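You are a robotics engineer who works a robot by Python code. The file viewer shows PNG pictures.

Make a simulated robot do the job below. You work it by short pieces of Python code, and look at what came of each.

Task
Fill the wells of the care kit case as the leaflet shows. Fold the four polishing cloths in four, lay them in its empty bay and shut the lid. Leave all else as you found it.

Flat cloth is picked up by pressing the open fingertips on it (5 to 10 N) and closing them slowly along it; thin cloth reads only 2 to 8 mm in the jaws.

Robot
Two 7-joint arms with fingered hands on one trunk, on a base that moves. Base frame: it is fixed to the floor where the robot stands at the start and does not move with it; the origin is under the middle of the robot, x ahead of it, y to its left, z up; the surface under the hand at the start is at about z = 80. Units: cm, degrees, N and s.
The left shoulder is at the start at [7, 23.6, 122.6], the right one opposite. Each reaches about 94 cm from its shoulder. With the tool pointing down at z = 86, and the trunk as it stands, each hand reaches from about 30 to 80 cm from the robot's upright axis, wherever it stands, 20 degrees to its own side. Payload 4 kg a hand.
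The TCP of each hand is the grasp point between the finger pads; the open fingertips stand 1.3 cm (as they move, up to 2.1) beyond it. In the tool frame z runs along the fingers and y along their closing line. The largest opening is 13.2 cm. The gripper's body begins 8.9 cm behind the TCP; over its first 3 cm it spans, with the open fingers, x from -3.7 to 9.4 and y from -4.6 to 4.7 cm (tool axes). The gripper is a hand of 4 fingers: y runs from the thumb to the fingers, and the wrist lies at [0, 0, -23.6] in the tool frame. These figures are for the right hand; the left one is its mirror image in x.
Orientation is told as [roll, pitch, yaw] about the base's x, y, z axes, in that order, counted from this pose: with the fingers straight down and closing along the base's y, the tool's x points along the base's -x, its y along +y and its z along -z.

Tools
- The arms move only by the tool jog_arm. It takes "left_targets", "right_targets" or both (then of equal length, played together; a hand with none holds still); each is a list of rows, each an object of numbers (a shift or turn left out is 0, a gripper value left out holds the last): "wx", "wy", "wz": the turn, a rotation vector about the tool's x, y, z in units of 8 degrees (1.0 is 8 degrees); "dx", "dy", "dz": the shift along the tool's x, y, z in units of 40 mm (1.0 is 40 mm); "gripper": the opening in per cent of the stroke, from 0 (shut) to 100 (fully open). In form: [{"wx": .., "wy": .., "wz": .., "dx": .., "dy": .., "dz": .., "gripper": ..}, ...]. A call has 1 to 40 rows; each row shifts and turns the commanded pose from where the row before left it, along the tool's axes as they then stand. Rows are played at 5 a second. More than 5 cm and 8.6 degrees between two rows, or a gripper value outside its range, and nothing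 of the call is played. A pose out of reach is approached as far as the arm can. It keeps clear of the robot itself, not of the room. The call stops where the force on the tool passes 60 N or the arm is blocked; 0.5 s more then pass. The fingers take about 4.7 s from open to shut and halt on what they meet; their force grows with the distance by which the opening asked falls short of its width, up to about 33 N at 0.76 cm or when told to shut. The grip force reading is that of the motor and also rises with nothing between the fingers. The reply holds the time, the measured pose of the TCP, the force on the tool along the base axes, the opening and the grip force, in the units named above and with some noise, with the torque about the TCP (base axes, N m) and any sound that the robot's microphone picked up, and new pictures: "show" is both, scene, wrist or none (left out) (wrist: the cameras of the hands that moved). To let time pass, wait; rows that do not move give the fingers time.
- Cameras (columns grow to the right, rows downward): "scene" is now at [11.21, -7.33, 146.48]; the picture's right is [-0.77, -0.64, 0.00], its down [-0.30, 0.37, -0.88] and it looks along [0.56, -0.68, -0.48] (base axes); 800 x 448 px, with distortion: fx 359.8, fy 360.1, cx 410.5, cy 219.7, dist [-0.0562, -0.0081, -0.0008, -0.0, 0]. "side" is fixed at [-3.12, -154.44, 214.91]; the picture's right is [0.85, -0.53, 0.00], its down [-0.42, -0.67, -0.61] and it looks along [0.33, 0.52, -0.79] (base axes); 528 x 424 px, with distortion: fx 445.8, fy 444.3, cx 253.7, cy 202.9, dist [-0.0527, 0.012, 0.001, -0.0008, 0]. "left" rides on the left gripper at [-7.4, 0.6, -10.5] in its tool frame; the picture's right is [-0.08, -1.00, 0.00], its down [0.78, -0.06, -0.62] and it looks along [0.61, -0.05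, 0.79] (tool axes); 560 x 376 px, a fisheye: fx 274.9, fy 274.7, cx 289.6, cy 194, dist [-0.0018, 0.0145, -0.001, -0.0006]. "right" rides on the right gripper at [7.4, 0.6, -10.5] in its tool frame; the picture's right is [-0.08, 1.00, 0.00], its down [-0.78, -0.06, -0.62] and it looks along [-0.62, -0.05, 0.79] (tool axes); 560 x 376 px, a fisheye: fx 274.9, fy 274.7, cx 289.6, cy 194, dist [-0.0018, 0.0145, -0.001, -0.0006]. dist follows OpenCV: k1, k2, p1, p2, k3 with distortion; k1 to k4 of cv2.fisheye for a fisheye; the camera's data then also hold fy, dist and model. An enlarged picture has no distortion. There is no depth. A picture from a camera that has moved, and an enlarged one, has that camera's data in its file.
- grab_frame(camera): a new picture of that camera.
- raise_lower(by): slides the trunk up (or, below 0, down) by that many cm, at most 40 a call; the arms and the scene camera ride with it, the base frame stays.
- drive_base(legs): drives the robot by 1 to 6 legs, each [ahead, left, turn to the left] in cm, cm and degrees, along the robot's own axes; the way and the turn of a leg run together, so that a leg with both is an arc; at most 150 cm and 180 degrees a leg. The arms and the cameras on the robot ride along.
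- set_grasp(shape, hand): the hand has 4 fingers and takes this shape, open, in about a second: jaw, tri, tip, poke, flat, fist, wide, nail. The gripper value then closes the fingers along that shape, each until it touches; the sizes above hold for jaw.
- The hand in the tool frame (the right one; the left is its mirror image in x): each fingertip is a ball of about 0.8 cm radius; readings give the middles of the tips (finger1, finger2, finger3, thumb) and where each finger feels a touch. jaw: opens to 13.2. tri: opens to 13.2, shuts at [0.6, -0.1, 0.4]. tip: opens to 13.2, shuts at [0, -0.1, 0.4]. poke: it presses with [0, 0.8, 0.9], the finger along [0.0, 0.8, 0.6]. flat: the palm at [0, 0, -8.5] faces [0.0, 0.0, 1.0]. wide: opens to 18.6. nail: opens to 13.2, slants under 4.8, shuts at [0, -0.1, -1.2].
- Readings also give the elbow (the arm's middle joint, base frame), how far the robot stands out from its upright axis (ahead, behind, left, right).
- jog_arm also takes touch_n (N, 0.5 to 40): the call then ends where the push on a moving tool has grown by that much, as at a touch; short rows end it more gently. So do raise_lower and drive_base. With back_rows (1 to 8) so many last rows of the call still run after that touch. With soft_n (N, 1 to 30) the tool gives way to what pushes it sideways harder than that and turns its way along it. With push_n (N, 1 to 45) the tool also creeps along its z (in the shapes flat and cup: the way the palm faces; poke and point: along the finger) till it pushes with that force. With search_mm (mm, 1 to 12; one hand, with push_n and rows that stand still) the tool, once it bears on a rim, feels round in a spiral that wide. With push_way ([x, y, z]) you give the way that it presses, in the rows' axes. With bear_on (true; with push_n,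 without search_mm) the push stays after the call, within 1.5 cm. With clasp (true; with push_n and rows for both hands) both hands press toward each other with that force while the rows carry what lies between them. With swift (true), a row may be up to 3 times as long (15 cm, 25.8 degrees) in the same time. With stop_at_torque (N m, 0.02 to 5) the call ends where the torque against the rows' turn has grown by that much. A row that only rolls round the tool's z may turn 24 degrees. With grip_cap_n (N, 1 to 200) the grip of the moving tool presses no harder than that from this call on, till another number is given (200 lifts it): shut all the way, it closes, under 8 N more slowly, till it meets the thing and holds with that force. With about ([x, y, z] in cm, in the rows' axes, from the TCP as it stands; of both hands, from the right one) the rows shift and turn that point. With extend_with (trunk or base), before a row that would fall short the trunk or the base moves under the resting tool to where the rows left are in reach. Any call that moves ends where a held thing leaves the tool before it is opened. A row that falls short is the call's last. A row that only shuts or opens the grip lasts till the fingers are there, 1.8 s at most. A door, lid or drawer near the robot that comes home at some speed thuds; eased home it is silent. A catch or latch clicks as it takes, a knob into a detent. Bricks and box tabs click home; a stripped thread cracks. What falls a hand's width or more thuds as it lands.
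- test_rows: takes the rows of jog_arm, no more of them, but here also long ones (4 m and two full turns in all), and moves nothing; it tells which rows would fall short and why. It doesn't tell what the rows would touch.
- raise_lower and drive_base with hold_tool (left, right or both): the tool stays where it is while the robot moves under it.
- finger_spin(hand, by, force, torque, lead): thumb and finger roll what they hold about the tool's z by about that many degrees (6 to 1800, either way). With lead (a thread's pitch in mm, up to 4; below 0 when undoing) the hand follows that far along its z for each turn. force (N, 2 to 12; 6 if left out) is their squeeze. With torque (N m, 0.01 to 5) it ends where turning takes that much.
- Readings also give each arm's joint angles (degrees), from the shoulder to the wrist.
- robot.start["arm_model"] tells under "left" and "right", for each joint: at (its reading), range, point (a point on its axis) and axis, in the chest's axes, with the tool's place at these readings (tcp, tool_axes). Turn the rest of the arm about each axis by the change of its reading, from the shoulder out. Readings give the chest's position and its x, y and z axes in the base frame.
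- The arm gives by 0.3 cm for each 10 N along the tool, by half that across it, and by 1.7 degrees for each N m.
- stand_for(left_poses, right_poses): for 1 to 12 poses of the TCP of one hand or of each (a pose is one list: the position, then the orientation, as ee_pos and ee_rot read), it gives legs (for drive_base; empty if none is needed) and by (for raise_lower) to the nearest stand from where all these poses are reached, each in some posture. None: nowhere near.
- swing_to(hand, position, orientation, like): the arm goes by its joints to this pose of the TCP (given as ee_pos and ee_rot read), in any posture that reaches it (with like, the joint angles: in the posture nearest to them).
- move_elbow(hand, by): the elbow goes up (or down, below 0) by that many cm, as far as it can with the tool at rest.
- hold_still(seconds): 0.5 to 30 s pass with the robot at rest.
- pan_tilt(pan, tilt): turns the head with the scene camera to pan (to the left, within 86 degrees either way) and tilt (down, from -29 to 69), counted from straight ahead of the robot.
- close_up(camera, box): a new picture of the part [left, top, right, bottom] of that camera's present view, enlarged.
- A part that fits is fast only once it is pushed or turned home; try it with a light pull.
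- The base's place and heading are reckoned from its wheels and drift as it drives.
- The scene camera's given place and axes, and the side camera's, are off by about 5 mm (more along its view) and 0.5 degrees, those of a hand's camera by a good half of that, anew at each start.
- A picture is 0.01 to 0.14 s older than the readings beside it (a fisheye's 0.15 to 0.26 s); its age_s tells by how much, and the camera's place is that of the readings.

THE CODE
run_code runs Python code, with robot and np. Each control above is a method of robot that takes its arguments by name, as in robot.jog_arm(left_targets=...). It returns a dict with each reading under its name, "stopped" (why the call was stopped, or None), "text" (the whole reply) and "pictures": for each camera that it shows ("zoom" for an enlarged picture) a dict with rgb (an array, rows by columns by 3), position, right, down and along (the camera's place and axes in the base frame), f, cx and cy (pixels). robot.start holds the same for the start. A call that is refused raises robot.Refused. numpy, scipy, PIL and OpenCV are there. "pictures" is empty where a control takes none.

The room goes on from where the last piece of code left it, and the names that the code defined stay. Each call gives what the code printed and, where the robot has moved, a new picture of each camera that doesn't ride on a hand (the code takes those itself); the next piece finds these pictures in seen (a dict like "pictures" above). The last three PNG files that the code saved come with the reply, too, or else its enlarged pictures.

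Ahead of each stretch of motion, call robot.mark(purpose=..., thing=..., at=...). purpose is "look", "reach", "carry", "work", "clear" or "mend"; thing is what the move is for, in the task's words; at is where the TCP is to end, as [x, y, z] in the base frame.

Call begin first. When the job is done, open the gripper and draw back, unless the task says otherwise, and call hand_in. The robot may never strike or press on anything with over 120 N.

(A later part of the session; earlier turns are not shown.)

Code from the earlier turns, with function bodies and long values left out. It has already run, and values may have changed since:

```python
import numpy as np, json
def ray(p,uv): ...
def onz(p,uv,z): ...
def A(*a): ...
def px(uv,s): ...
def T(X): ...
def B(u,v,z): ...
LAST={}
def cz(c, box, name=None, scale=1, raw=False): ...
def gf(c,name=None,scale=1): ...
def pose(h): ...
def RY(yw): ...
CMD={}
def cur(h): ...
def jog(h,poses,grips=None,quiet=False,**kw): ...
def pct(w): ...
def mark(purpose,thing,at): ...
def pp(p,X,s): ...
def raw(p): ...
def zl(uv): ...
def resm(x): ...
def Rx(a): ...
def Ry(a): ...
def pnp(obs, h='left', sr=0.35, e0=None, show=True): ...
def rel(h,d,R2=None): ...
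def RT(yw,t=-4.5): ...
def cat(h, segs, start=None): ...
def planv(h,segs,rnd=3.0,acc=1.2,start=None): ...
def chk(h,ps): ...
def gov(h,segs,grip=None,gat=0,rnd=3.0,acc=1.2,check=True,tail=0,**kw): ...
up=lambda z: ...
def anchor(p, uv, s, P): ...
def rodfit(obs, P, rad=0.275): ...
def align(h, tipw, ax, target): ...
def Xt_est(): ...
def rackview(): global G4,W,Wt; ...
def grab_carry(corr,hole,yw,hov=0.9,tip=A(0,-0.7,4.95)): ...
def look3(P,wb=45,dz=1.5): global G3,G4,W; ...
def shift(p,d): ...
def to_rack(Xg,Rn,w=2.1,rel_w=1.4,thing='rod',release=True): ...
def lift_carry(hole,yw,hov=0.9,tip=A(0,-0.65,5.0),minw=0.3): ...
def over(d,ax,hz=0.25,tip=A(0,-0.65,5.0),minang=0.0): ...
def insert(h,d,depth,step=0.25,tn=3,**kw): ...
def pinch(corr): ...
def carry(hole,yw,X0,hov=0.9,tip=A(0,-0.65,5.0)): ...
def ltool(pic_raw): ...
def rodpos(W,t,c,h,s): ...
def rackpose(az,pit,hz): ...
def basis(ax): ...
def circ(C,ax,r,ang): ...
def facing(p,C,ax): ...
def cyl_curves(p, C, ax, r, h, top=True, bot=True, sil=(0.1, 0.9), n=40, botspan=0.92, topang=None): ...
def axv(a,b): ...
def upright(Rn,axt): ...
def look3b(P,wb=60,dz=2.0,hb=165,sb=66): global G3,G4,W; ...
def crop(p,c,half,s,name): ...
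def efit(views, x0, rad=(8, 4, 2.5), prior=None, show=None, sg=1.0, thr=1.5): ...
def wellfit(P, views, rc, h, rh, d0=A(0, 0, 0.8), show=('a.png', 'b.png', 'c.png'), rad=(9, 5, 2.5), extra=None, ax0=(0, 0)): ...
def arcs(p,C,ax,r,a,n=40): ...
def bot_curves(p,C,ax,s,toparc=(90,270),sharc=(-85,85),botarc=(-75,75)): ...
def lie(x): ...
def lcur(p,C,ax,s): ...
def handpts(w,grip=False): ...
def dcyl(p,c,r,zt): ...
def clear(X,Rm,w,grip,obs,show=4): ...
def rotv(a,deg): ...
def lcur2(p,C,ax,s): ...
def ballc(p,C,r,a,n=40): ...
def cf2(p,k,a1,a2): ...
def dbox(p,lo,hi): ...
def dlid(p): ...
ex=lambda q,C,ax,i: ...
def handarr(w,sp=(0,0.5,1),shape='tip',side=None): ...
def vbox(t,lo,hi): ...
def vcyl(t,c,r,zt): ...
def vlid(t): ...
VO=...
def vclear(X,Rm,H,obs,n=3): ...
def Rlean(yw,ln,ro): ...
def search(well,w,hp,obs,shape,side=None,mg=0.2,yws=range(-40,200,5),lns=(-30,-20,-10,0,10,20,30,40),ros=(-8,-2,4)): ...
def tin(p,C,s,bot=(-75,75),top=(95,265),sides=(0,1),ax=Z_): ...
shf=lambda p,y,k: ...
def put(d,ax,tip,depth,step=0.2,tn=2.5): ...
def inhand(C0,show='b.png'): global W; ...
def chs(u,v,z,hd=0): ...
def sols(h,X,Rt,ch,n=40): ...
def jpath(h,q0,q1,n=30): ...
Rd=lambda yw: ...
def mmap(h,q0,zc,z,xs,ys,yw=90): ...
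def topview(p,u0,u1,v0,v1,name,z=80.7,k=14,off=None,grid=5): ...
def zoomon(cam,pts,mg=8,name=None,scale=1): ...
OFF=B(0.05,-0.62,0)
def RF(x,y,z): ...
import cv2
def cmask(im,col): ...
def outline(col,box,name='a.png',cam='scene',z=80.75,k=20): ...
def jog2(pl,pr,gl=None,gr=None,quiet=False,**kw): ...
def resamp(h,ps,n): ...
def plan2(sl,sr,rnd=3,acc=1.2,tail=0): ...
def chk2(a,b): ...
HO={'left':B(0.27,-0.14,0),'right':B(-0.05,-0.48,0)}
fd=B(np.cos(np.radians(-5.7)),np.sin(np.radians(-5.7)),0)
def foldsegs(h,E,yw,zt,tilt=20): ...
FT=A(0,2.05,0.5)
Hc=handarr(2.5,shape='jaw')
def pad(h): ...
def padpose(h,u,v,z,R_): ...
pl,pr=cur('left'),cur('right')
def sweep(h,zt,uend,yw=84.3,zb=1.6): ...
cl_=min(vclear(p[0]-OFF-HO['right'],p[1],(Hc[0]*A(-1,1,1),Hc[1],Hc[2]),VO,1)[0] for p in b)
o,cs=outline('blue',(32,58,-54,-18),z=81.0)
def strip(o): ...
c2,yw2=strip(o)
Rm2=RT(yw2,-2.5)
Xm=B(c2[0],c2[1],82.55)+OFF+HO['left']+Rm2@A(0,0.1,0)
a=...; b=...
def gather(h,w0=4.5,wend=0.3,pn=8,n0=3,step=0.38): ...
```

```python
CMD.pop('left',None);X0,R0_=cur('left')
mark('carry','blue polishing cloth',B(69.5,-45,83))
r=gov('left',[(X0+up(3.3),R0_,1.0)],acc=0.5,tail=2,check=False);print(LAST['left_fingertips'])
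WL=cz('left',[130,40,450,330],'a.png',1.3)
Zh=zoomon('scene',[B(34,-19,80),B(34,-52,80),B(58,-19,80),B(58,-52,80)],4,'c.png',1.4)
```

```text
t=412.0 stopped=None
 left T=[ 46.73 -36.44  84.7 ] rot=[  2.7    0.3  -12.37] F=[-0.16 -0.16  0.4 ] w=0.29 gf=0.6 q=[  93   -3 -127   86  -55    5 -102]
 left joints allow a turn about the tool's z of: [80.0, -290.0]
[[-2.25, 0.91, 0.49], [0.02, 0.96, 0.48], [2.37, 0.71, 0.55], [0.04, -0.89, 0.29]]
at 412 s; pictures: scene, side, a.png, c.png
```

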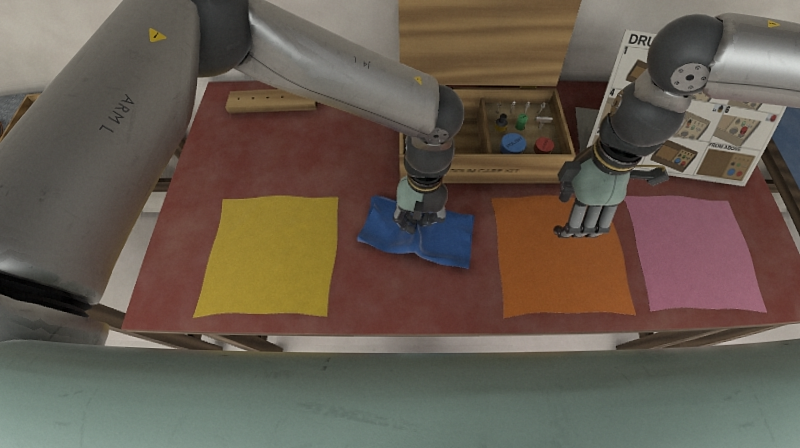

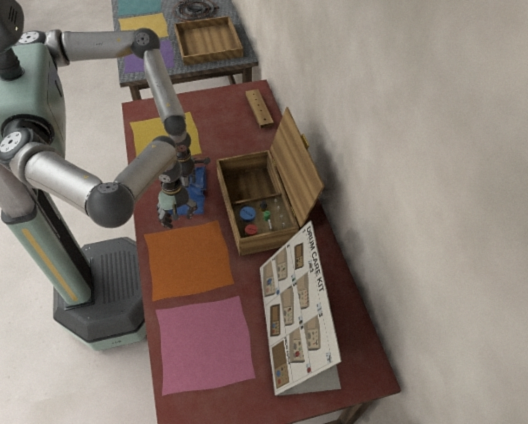

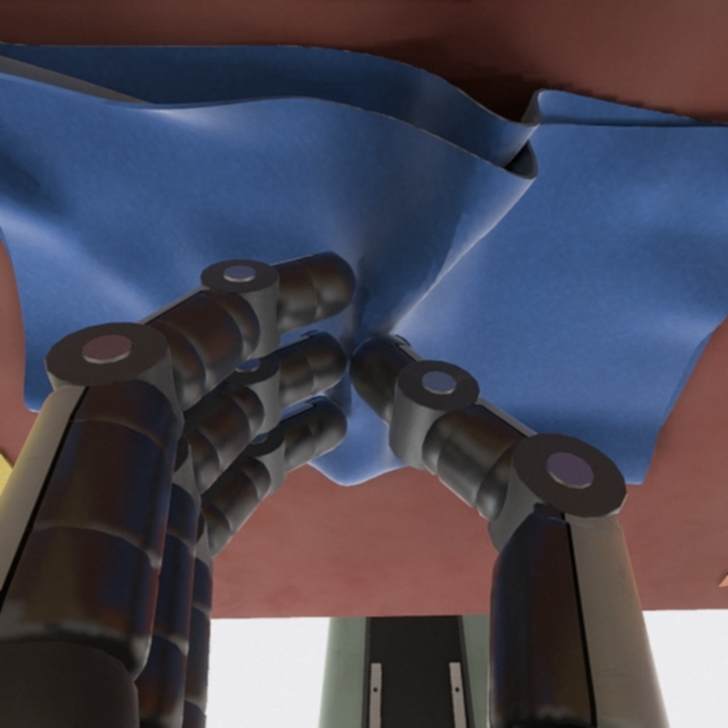

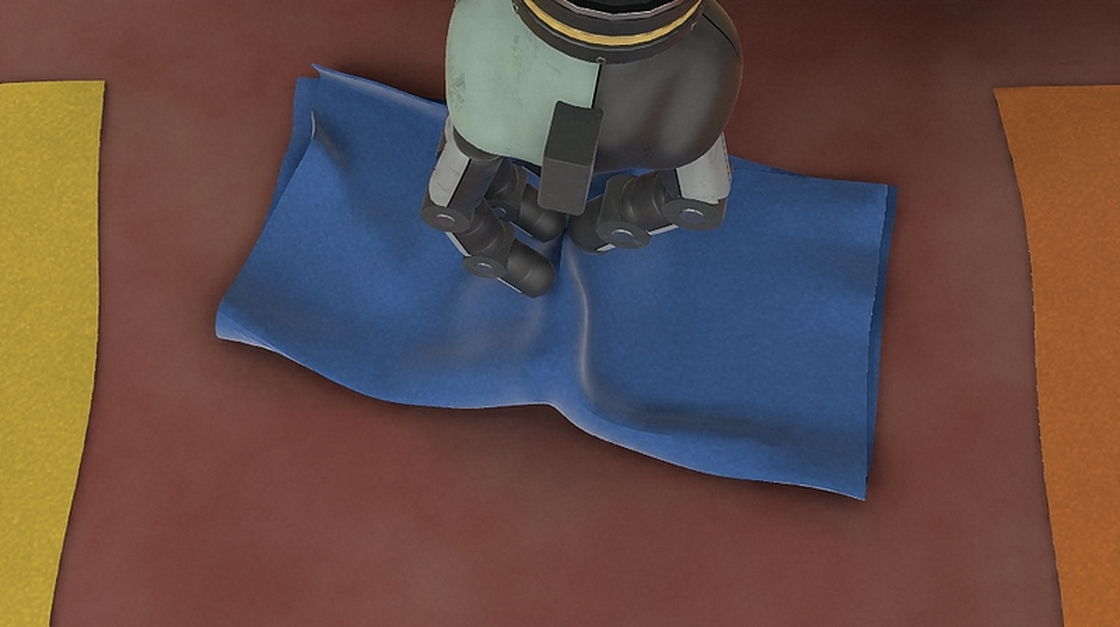

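```python
import inspect
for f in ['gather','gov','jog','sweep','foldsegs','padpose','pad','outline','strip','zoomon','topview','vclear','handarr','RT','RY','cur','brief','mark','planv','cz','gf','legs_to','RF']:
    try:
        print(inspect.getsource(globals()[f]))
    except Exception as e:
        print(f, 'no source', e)
```

```text
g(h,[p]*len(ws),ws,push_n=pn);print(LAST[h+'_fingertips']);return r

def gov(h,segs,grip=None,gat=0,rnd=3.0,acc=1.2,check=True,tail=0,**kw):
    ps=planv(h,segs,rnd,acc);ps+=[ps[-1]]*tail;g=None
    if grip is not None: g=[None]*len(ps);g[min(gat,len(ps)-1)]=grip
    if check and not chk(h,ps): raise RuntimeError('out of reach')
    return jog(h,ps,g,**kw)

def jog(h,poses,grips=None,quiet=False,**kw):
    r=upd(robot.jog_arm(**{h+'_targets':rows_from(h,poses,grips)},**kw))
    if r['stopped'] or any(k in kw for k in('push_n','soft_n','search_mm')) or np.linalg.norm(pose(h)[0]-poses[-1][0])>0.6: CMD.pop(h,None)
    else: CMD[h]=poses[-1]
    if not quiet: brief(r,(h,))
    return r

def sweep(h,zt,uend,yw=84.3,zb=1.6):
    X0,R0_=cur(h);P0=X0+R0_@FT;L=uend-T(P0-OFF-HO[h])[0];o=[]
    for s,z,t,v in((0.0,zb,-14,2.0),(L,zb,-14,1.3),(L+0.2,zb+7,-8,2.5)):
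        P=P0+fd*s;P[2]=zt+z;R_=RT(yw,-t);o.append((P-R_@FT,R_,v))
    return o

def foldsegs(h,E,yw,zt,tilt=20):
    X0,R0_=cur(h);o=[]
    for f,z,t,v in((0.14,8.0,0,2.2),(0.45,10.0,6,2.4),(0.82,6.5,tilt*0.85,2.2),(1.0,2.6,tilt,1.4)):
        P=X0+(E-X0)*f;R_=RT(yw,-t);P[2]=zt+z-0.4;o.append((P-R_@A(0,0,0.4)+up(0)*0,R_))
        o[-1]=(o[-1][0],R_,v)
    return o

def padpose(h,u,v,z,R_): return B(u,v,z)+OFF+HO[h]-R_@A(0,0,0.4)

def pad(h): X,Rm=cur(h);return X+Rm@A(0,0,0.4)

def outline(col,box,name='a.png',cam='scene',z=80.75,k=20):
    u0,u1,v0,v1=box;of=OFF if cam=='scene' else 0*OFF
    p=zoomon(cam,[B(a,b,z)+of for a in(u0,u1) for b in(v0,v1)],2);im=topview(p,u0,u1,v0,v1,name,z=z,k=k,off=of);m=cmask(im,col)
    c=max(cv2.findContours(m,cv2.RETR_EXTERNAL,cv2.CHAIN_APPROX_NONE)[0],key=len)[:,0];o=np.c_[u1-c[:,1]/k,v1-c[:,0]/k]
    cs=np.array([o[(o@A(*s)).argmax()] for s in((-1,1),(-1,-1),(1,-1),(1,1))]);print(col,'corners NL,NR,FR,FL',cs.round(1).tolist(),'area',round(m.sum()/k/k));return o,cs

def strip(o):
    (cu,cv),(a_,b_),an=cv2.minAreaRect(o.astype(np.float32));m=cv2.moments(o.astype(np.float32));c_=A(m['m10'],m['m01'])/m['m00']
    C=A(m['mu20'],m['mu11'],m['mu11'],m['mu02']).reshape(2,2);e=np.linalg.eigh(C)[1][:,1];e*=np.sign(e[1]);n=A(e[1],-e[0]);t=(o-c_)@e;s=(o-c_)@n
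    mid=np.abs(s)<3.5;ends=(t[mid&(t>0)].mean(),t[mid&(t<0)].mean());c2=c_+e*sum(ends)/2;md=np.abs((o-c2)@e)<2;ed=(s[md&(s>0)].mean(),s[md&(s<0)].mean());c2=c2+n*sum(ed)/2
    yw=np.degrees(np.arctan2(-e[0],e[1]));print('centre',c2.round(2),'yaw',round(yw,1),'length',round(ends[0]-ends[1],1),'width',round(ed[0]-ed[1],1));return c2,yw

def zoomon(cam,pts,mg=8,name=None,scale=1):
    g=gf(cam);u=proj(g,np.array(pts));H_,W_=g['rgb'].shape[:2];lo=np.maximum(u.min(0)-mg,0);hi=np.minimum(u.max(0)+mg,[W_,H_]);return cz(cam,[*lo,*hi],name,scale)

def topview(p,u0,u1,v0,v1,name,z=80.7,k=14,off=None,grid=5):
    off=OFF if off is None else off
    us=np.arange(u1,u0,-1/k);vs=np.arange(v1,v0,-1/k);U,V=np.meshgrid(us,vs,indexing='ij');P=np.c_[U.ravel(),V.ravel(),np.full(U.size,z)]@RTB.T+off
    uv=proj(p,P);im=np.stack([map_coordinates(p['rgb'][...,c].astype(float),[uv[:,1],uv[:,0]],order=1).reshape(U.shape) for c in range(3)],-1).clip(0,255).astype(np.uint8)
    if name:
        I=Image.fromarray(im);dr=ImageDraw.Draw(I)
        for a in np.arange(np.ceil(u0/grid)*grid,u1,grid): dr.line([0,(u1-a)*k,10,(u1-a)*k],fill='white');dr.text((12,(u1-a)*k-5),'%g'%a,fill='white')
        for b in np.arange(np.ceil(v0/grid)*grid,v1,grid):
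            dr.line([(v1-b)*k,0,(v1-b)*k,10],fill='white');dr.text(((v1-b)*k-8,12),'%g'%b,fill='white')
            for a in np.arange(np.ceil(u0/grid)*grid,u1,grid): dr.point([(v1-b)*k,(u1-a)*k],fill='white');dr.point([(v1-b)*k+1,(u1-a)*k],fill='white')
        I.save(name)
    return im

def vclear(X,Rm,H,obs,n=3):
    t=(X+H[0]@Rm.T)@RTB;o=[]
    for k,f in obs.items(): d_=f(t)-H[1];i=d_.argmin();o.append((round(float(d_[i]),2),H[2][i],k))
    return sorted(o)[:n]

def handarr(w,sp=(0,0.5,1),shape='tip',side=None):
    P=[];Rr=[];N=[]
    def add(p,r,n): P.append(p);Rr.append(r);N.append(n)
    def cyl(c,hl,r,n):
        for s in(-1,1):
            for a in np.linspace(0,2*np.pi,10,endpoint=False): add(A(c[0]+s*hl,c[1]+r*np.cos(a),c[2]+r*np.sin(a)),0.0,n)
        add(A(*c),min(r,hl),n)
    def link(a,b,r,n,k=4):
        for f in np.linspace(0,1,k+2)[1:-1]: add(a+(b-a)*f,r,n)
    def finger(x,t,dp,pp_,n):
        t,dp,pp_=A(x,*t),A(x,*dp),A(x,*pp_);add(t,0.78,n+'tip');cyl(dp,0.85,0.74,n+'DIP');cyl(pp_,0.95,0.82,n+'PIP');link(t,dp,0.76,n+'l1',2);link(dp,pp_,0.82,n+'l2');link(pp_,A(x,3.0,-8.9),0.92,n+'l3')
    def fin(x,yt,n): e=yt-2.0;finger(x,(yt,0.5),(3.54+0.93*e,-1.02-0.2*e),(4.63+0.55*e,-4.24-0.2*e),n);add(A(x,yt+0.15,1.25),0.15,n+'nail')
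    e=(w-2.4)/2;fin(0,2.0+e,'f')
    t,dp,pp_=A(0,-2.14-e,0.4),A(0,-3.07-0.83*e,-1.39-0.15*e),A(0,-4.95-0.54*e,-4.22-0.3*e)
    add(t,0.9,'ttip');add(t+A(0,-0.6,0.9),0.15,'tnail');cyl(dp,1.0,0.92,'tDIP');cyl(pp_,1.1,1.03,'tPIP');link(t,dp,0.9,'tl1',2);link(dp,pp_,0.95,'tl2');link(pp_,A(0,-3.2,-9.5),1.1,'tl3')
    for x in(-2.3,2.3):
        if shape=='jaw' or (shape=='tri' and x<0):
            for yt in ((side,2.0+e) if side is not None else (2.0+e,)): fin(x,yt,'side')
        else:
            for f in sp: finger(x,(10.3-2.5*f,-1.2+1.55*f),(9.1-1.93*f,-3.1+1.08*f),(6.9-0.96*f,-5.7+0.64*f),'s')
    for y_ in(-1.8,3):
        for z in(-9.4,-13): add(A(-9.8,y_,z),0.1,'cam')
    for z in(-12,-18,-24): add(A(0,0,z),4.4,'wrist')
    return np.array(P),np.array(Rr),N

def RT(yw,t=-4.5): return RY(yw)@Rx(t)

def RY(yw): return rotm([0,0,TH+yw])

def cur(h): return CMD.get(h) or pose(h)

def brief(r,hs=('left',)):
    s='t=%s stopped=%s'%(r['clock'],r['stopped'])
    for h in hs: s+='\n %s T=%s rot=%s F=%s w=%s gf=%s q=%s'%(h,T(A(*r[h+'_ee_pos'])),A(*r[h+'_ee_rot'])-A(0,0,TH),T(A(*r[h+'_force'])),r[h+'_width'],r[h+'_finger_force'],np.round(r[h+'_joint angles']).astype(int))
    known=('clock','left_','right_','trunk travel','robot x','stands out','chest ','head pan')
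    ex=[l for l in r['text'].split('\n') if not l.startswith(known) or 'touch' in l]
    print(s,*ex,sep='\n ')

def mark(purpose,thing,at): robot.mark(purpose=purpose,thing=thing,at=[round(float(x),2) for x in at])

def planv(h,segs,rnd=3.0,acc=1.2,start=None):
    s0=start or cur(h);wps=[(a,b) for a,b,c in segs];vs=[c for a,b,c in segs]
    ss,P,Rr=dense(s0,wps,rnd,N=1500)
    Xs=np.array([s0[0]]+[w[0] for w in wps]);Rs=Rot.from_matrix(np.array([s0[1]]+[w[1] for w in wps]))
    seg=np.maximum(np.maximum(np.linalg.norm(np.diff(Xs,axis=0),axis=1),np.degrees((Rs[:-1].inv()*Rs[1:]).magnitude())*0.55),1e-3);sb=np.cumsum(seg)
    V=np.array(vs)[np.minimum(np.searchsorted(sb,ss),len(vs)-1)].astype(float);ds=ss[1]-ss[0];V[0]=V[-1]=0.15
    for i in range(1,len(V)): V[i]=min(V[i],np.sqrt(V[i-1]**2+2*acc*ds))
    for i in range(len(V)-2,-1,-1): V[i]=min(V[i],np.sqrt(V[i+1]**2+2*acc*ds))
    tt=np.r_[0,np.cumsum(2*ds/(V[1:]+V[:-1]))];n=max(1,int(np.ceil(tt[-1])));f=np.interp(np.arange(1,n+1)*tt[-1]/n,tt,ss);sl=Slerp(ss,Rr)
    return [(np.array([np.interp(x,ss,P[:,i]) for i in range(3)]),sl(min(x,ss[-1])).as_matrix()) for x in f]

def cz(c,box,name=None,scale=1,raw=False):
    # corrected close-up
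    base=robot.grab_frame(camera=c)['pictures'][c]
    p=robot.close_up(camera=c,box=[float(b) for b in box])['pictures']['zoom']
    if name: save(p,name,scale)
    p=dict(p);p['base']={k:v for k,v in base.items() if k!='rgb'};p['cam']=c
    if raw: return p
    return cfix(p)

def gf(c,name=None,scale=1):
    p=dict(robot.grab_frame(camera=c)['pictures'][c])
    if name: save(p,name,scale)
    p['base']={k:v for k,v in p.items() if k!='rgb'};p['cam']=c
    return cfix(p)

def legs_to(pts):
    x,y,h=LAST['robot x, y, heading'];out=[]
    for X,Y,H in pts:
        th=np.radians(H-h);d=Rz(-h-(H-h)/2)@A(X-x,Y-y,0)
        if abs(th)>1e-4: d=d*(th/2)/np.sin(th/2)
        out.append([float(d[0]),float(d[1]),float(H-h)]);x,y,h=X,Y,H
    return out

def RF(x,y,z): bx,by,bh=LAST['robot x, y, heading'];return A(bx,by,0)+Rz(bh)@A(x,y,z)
at 412 s; pictures: none, as the robot has not moved
```

```python
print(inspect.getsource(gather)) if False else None
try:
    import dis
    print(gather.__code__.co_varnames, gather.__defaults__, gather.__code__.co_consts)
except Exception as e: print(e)
p=zoomon('scene',[B(a,b,80.7)+OFF for a in(35,58) for b in(-20,-52)],2,'a.png')
p2=zoomon('side',[B(a,b,c) for a in(35,58) for b in(-20,-52) for c in (80.7,88)],2,'b.png')
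p3=gf('left','c.png',2)
print(LAST['text'])
```

```text
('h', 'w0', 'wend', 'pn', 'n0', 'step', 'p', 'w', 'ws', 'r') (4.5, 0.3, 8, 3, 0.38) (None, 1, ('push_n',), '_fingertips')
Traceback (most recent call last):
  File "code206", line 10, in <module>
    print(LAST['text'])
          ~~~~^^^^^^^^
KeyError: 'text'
at 412 s; pictures: a.png, b.png, c.png
```

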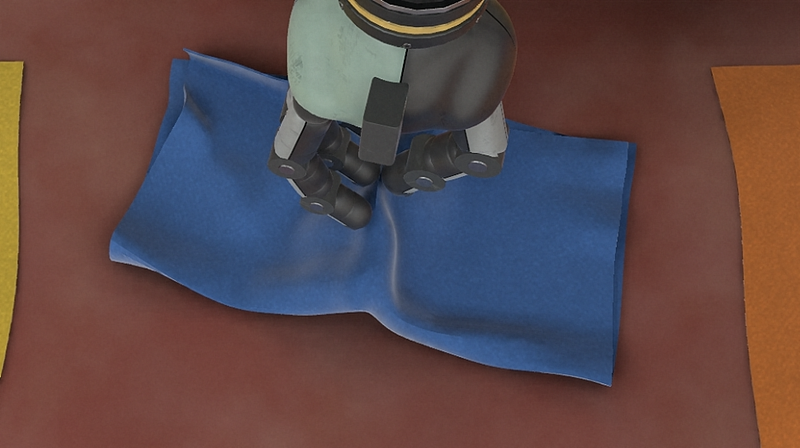

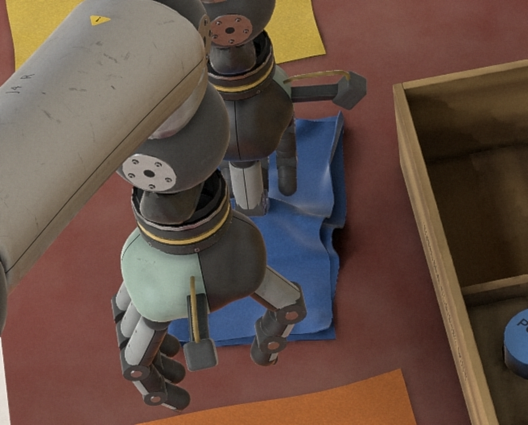

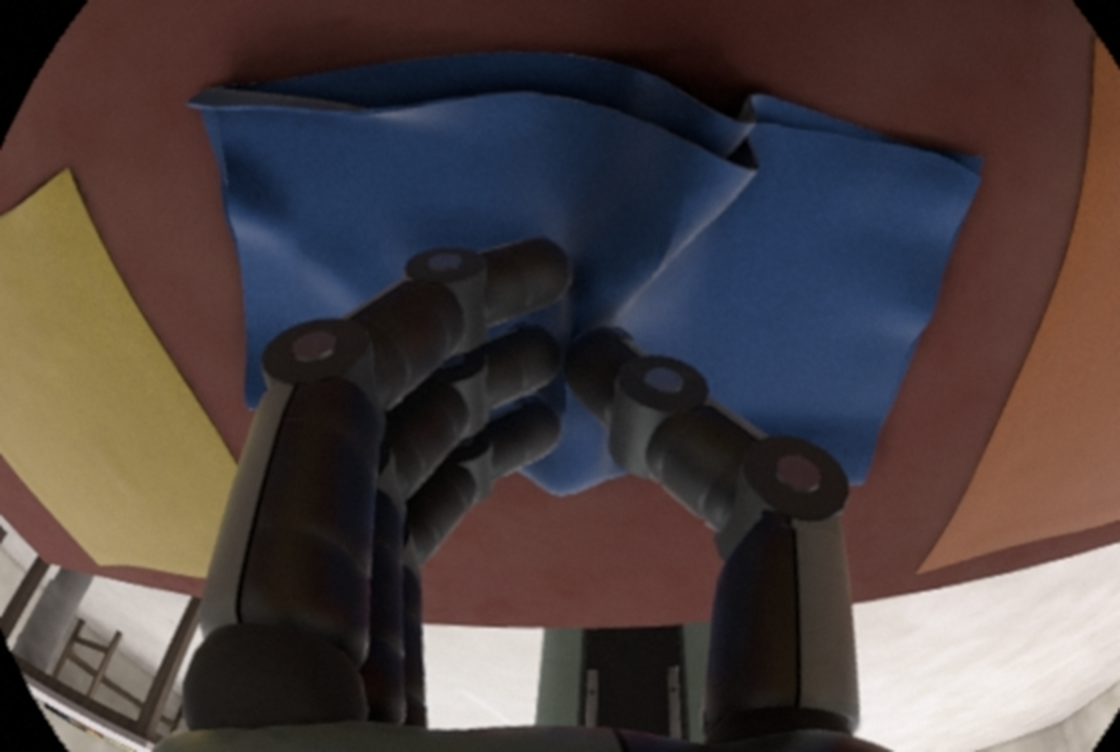

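```python
X,Rm=pose('left');print(T(X),{k:LAST[k] for k in LAST if k.startswith('left')})
p=zoomon('scene',[X+B(a,b,c) for a in(-6,6) for b in(-5,5) for c in (-4,2)],2,'a.png')
p2=zoomon('side',[X+B(a,b,c) for a in(-7,8) for b in(-5,5) for c in (-4,2)],2,'b.png',2)
p3=cz('left',[220,100,380,240],'c.png',2)
```

```text
[ 46.73 -36.44  84.7 ] {'left_ee_pos': [33.5, -48.88, 84.7], 'left_ee_rot': [2.7, 0.3, -30.0], 'left_force': [-0.2, -0.1, 0.4], 'left_torque': [0.03, -0.05, -0.02], 'left_width': 0.29, 'left_finger_force': 0.6, 'left_shape': 'jaw', 'left_fingertips': [[-2.25, 0.91, 0.49], [0.02, 0.96, 0.48], [2.37, 0.71, 0.55], [0.04, -0.89, 0.29]], 'left_joint angles': [93.0, -3.2, -127.3, 86.2, -55.4, 4.9, -102.2], 'left_elbow': [34.62, -27.19, 132.71], "left joints allow a turn about the tool's z of": [80.0, -290.0], 'left_mean force': [-0.21, 0.03, 0.35], 'left_touch': [[-2.27, 2.54, 1.54], [-0.04, 2.51, 1.37], [2.32, 2.45, 1.47], None]}
at 412 s; pictures: a.png, b.png, c.png
```

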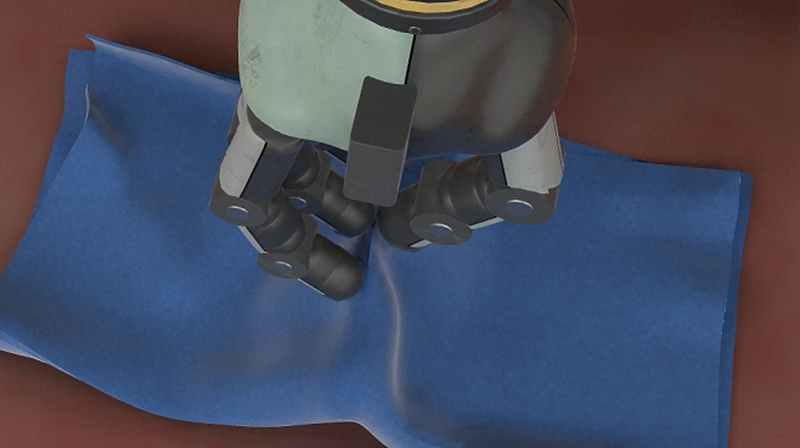

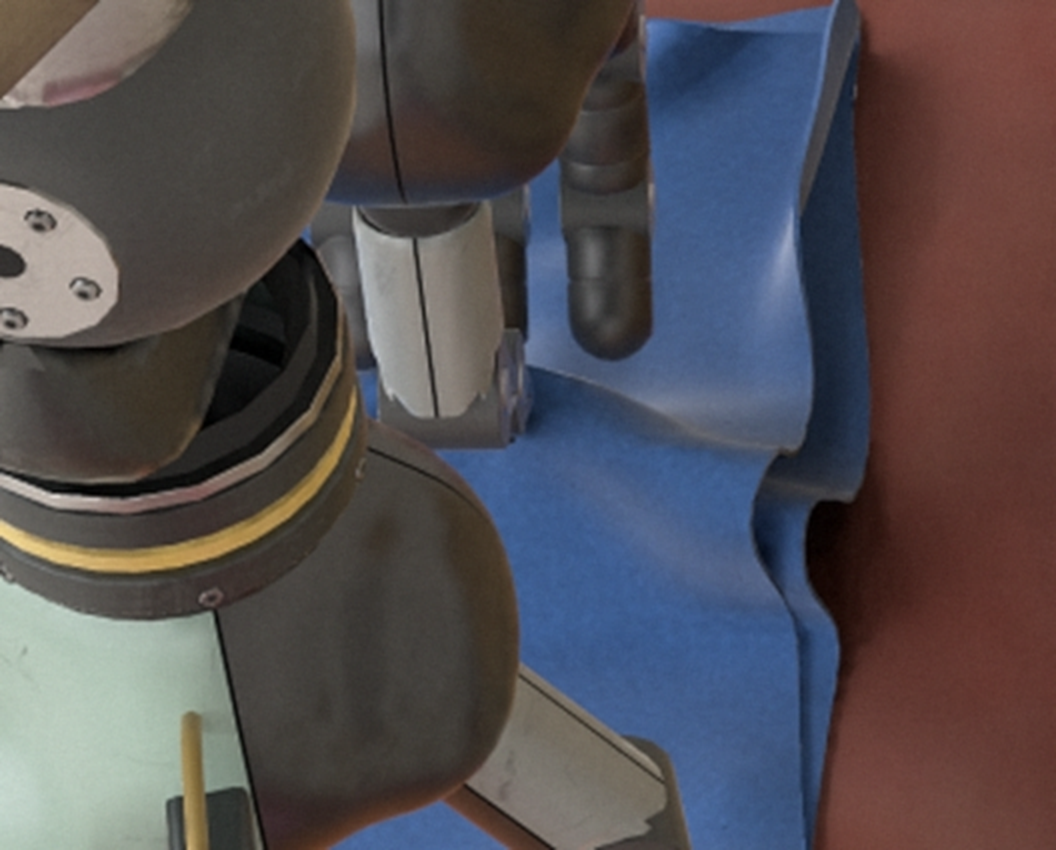

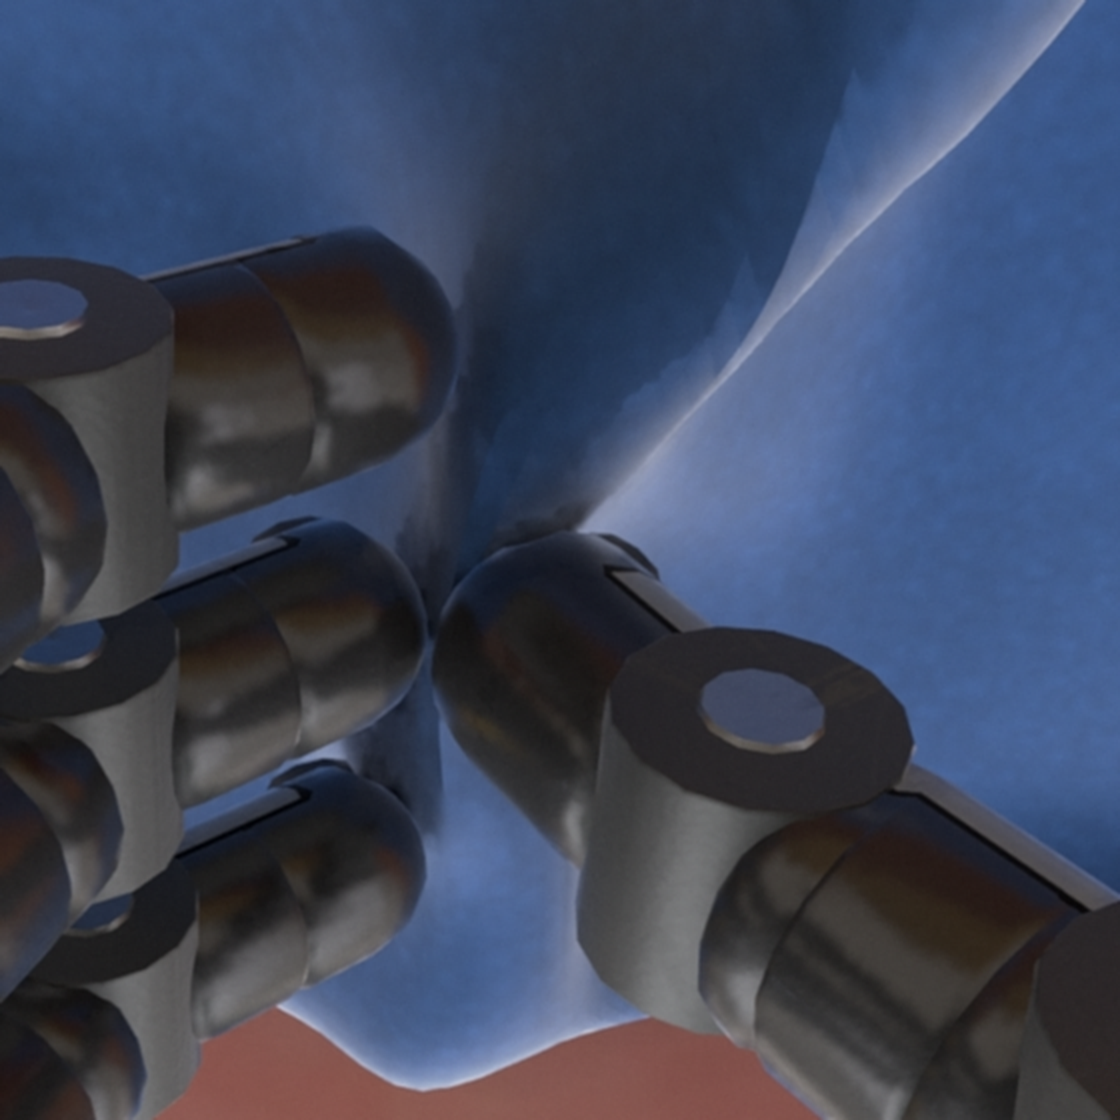

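```python
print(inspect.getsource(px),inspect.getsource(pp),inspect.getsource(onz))
pl_=cz('left',[240,30,440,200],'c.png',2);print(pl_['rgb'].shape,p2['rgb'].shape)
```

```text
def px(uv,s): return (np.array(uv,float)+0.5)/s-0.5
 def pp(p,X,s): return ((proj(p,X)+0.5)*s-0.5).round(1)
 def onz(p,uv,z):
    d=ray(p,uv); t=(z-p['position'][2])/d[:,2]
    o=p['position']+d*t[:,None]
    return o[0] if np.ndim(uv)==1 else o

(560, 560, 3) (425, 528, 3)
at 412 s; pictures: c.png
```

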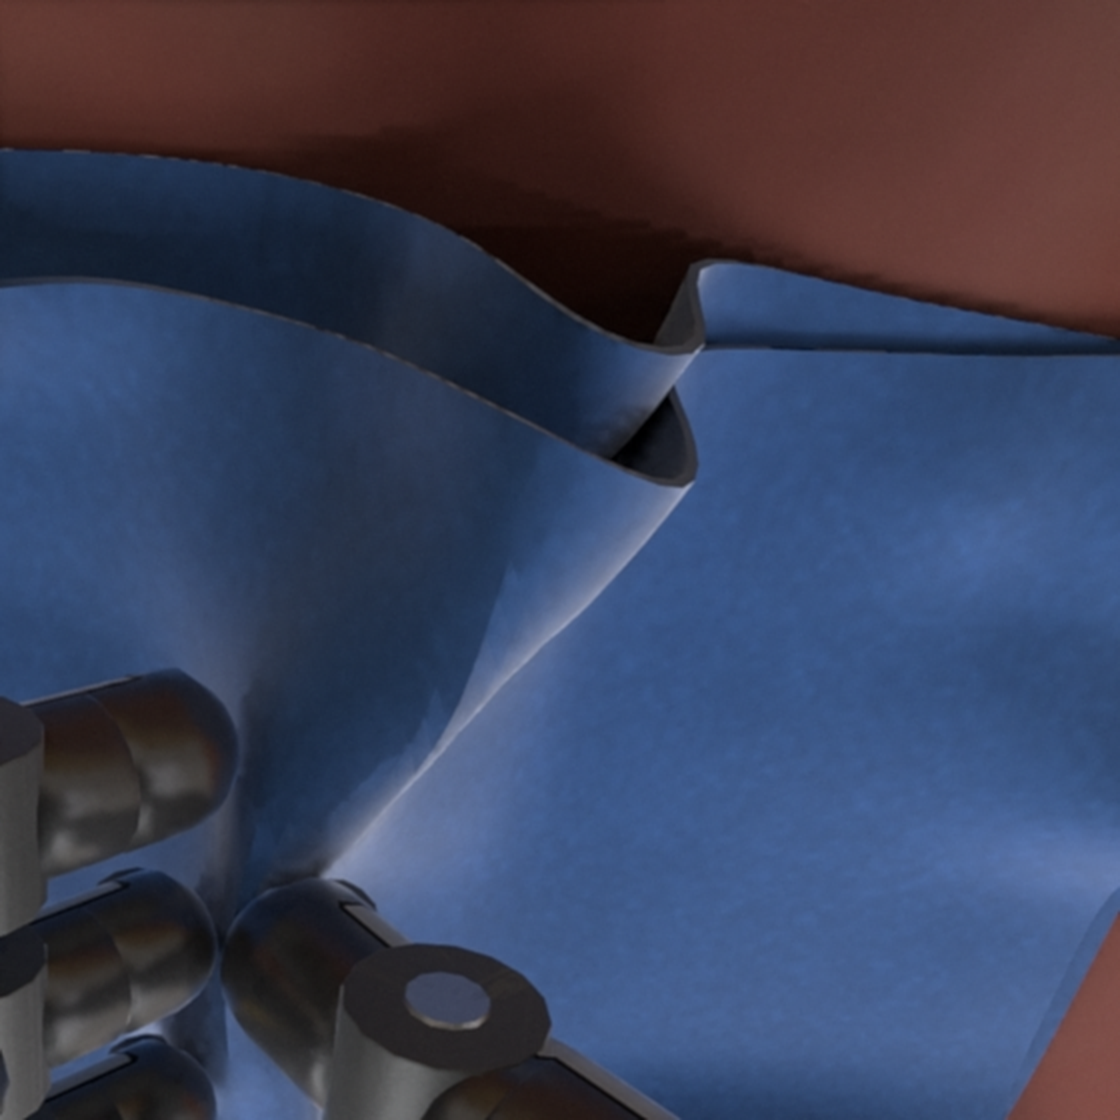

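```python
def tri2(p,uv,q,uv2):
    a=ray(p,np.array(uv,float)).ravel();b=ray(q,np.array(uv2,float)).ravel();o=np.array(p['position']);o2=np.array(q['position'])
    t=np.linalg.lstsq(np.c_[a,-b],o2-o,rcond=None)[0];P=o+a*t[0];Q=o2+b*t[1];return P,np.linalg.norm(P-Q)
for a,b in(((692,484),(800,450)),((700,348),(853,500))):
    P,e=tri2(pl_,px(a,2),p2,px(b,2));print(T(P),e)
cr_l=[(692,484),(590,608),(500,688),(430,765),(330,872)]
cr_s=np.array([(800,450),(735,447),(680,428),(620,395),(570,373),(530,366)],float)
cs_=np.vstack([np.linspace(cr_s[i],cr_s[i+1],20) for i in range(len(cr_s)-1)])
for a in cr_l:
    r=[tri2(pl_,px(a,2),p2,px(b,2)) for b in cs_];i=int(np.argmin([x[1] for x in r]));print(a,cs_[i].round(),T(r[i][0]),round(r[i][1],2))
# scene vs wrist on near ridge
for z in (80.7,82,83,84):
    print(z,T(onz(p,(378,222),z)-OFF),T(onz(p,(400,410),z)-OFF),T(onz(p,(360,422),z)-OFF))
print('thumb',T(X+Rm@A(0.04,-0.89,0.29)-OFF-HO['left']))
```

```text
[ 51.65 -40.45  86.31] 0.11678749969820856
[ 52.21 -40.74  85.07] 0.35822886032763224
(692, 484) [793. 450.] [ 51.64 -40.46  86.29] 0.0
(590, 608) [742. 447.] [ 50.74 -39.87  85.96] 0.03
(500, 688) [700. 435.] [ 50.09 -39.23  85.74] 0.0
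(430, 765) [661. 418.] [ 49.48 -38.65  85.73] 0.01
(330, 872) [604. 388.] [ 48.58 -37.73  85.79] 0.02
80.7 [ 48.3 -35.4  80.7] [ 41.5 -36.   80.7] [ 41.09 -34.71  80.7 ]
82 [ 47.63 -35.36  82.  ] [ 40.95 -35.95  82.  ] [ 40.55 -34.69  82.  ]
83 [ 47.11 -35.34  83.  ] [ 40.52 -35.92  83.  ] [ 40.13 -34.67  83.  ]
84 [ 46.59 -35.31  84.  ] [ 40.1  -35.89  84.  ] [ 39.71 -34.66  84.  ]
thumb [ 46.18 -36.52  84.37]
at 412 s; pictures: none, as the robot has not moved
```

```python
h='left';CMD.clear();X,Rm=pose(h)
mark('work','blue polishing cloth',X+up(3))
gov(h,[(X+up(3),Rm,1.2)],tail=2)
p=zoomon('scene',[B(a,b,80.7)+OFF for a in(35,58) for b in(-20,-52)],2,'a.png')
p2=zoomon('side',[B(a,b,c) for a in(35,58) for b in(-20,-52) for c in (80.7,88)],2,'b.png',2)
p3=gf('left','c.png',2)
```

```text
t=413.3 stopped=None
 left T=[ 46.73 -36.37  87.67] rot=[  2.7    0.3  -12.47] F=[-0.28  0.23  0.1 ] w=0.32 gf=1.2 q=[  96   -2 -125   89  -57    6 -101]
 left joints allow a turn about the tool's z of: [80.0, -280.0]
at 413 s; pictures: scene, side, a.png, b.png, c.png
```

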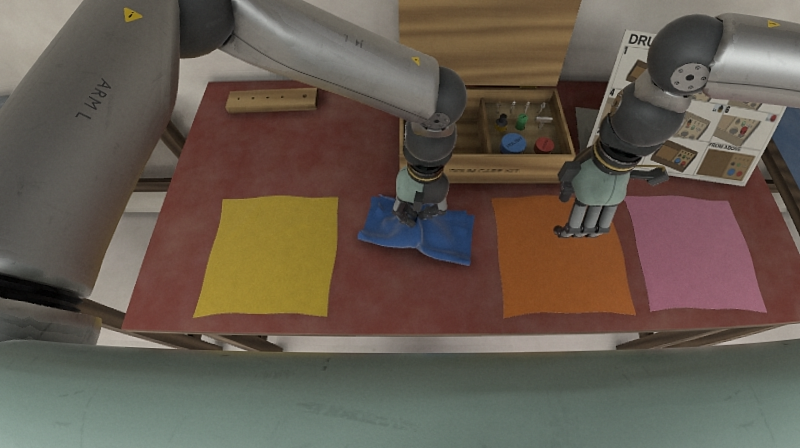

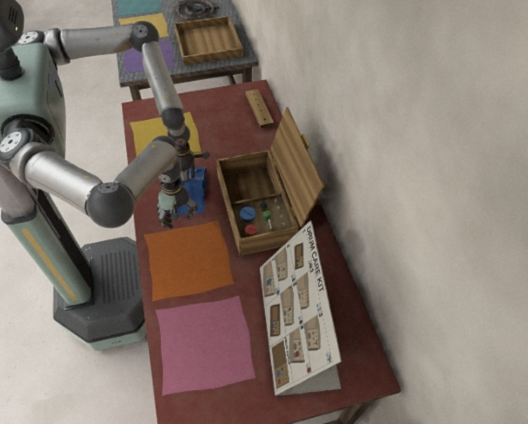

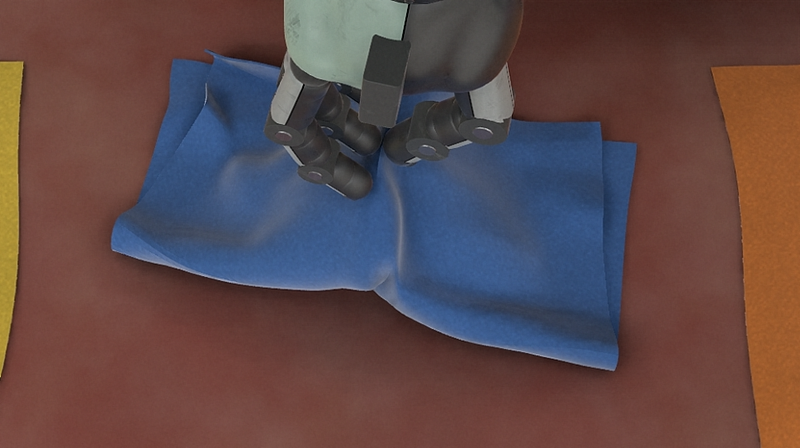

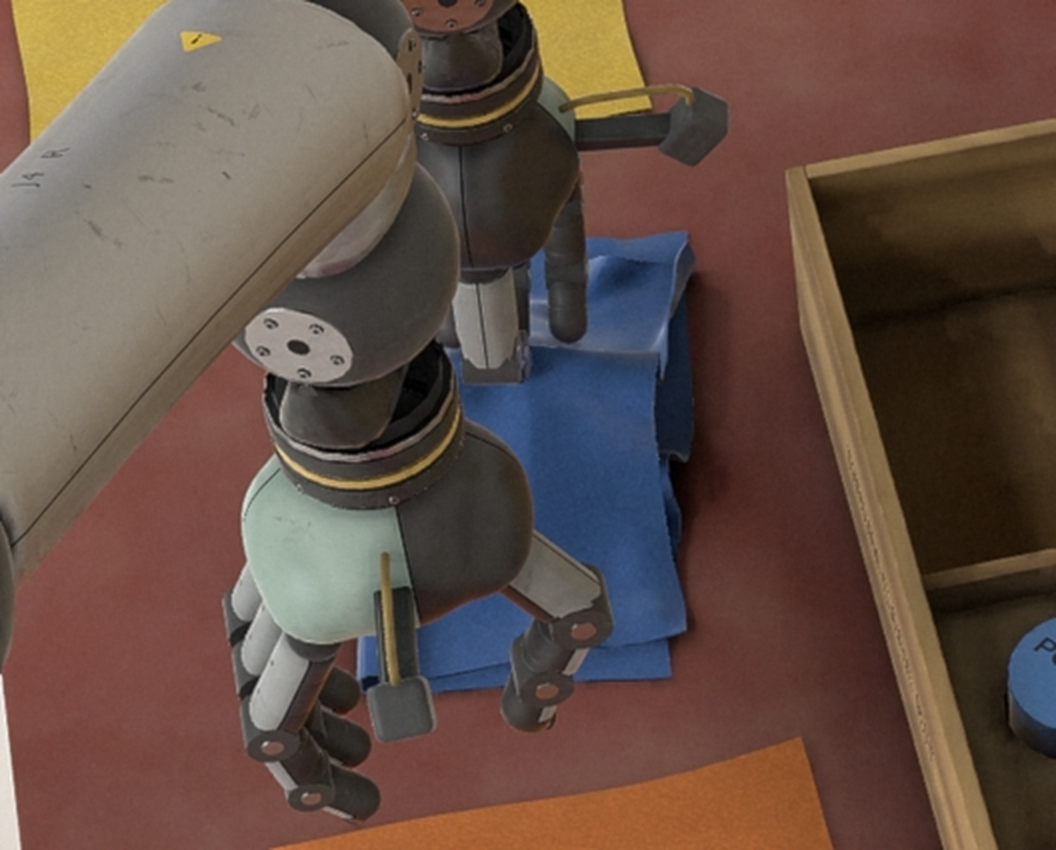

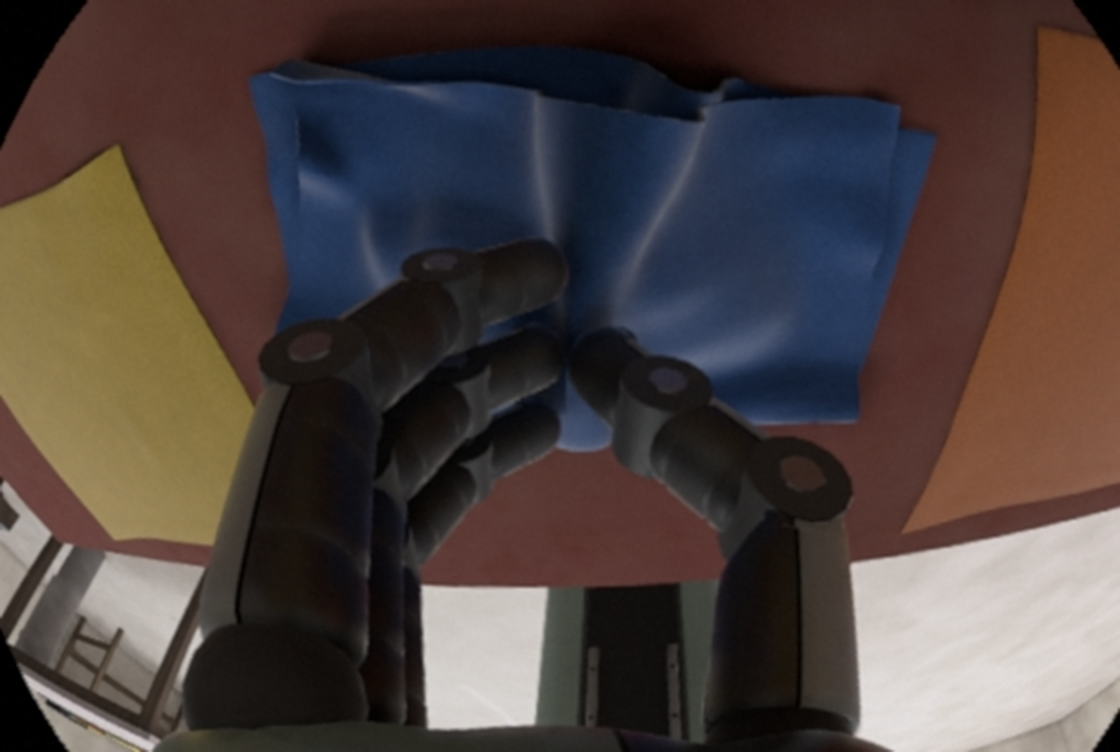

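```python
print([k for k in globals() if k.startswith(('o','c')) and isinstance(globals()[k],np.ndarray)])
try: print(cs)
except Exception as e: print(e)
oo,cc=outline('blue',(34,58,-54,-18),'a.png')
pts=dict(lowFL=(172,60),topFL=(213,55),NL=(112,250),NR=(617,371),topFR=(601,122),lowFR=(636,143))
for k,v in pts.items(): print(k,T(onz(p,v,80.85)-OFF))
c0=A(46.4,-35.9);e0=A(np.sin(np.radians(12.6)),np.cos(np.radians(12.6)));n0=A(e0[1],-e0[0])
for k,v in pts.items(): q=T(onz(p,v,80.85)-OFF)[:2]-c0;print(k,round(q@e0,2),round(q@n0,2))
print(T(X-OFF-HO['left']))
```

```text
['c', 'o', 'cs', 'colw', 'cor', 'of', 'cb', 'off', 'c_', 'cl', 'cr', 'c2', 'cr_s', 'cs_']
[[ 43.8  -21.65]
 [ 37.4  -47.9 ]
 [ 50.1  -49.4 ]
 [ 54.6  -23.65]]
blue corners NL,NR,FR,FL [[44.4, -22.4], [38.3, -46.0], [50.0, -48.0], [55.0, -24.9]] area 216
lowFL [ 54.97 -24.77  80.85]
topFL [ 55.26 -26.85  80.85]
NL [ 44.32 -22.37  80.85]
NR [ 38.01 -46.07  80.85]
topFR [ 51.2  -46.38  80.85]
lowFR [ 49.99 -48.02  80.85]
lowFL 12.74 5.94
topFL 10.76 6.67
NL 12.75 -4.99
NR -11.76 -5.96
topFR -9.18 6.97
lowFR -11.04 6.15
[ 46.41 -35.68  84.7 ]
at 413 s; pictures: a.png
```

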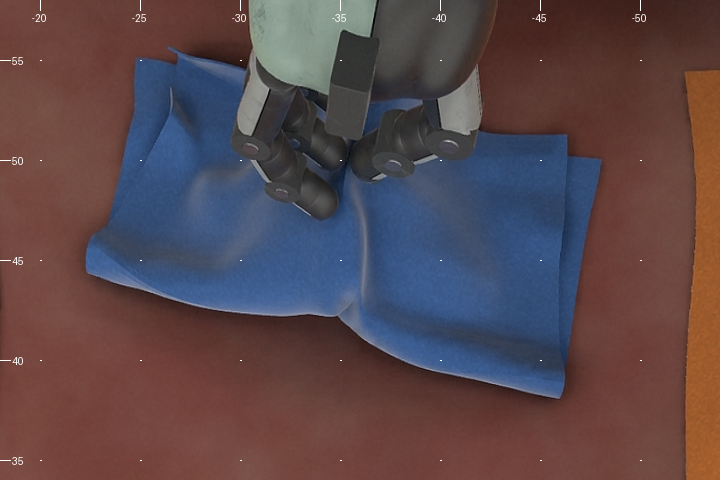

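```python
pl2=cz('left',[110,10,480,200],'c.png',2)
p2b=zoomon('side',[B(a,b,c) for a in(44,58) for b in(-24,-50) for c in (80.7,87)],1,'b.png',2)
pa=zoomon('scene',[B(a,b,c)+OFF for a in(37,46) for b in(-26,-44) for c in (80.7,86)],1,'a.png')
```

```text
at 413 s; pictures: c.png, b.png, a.png
```

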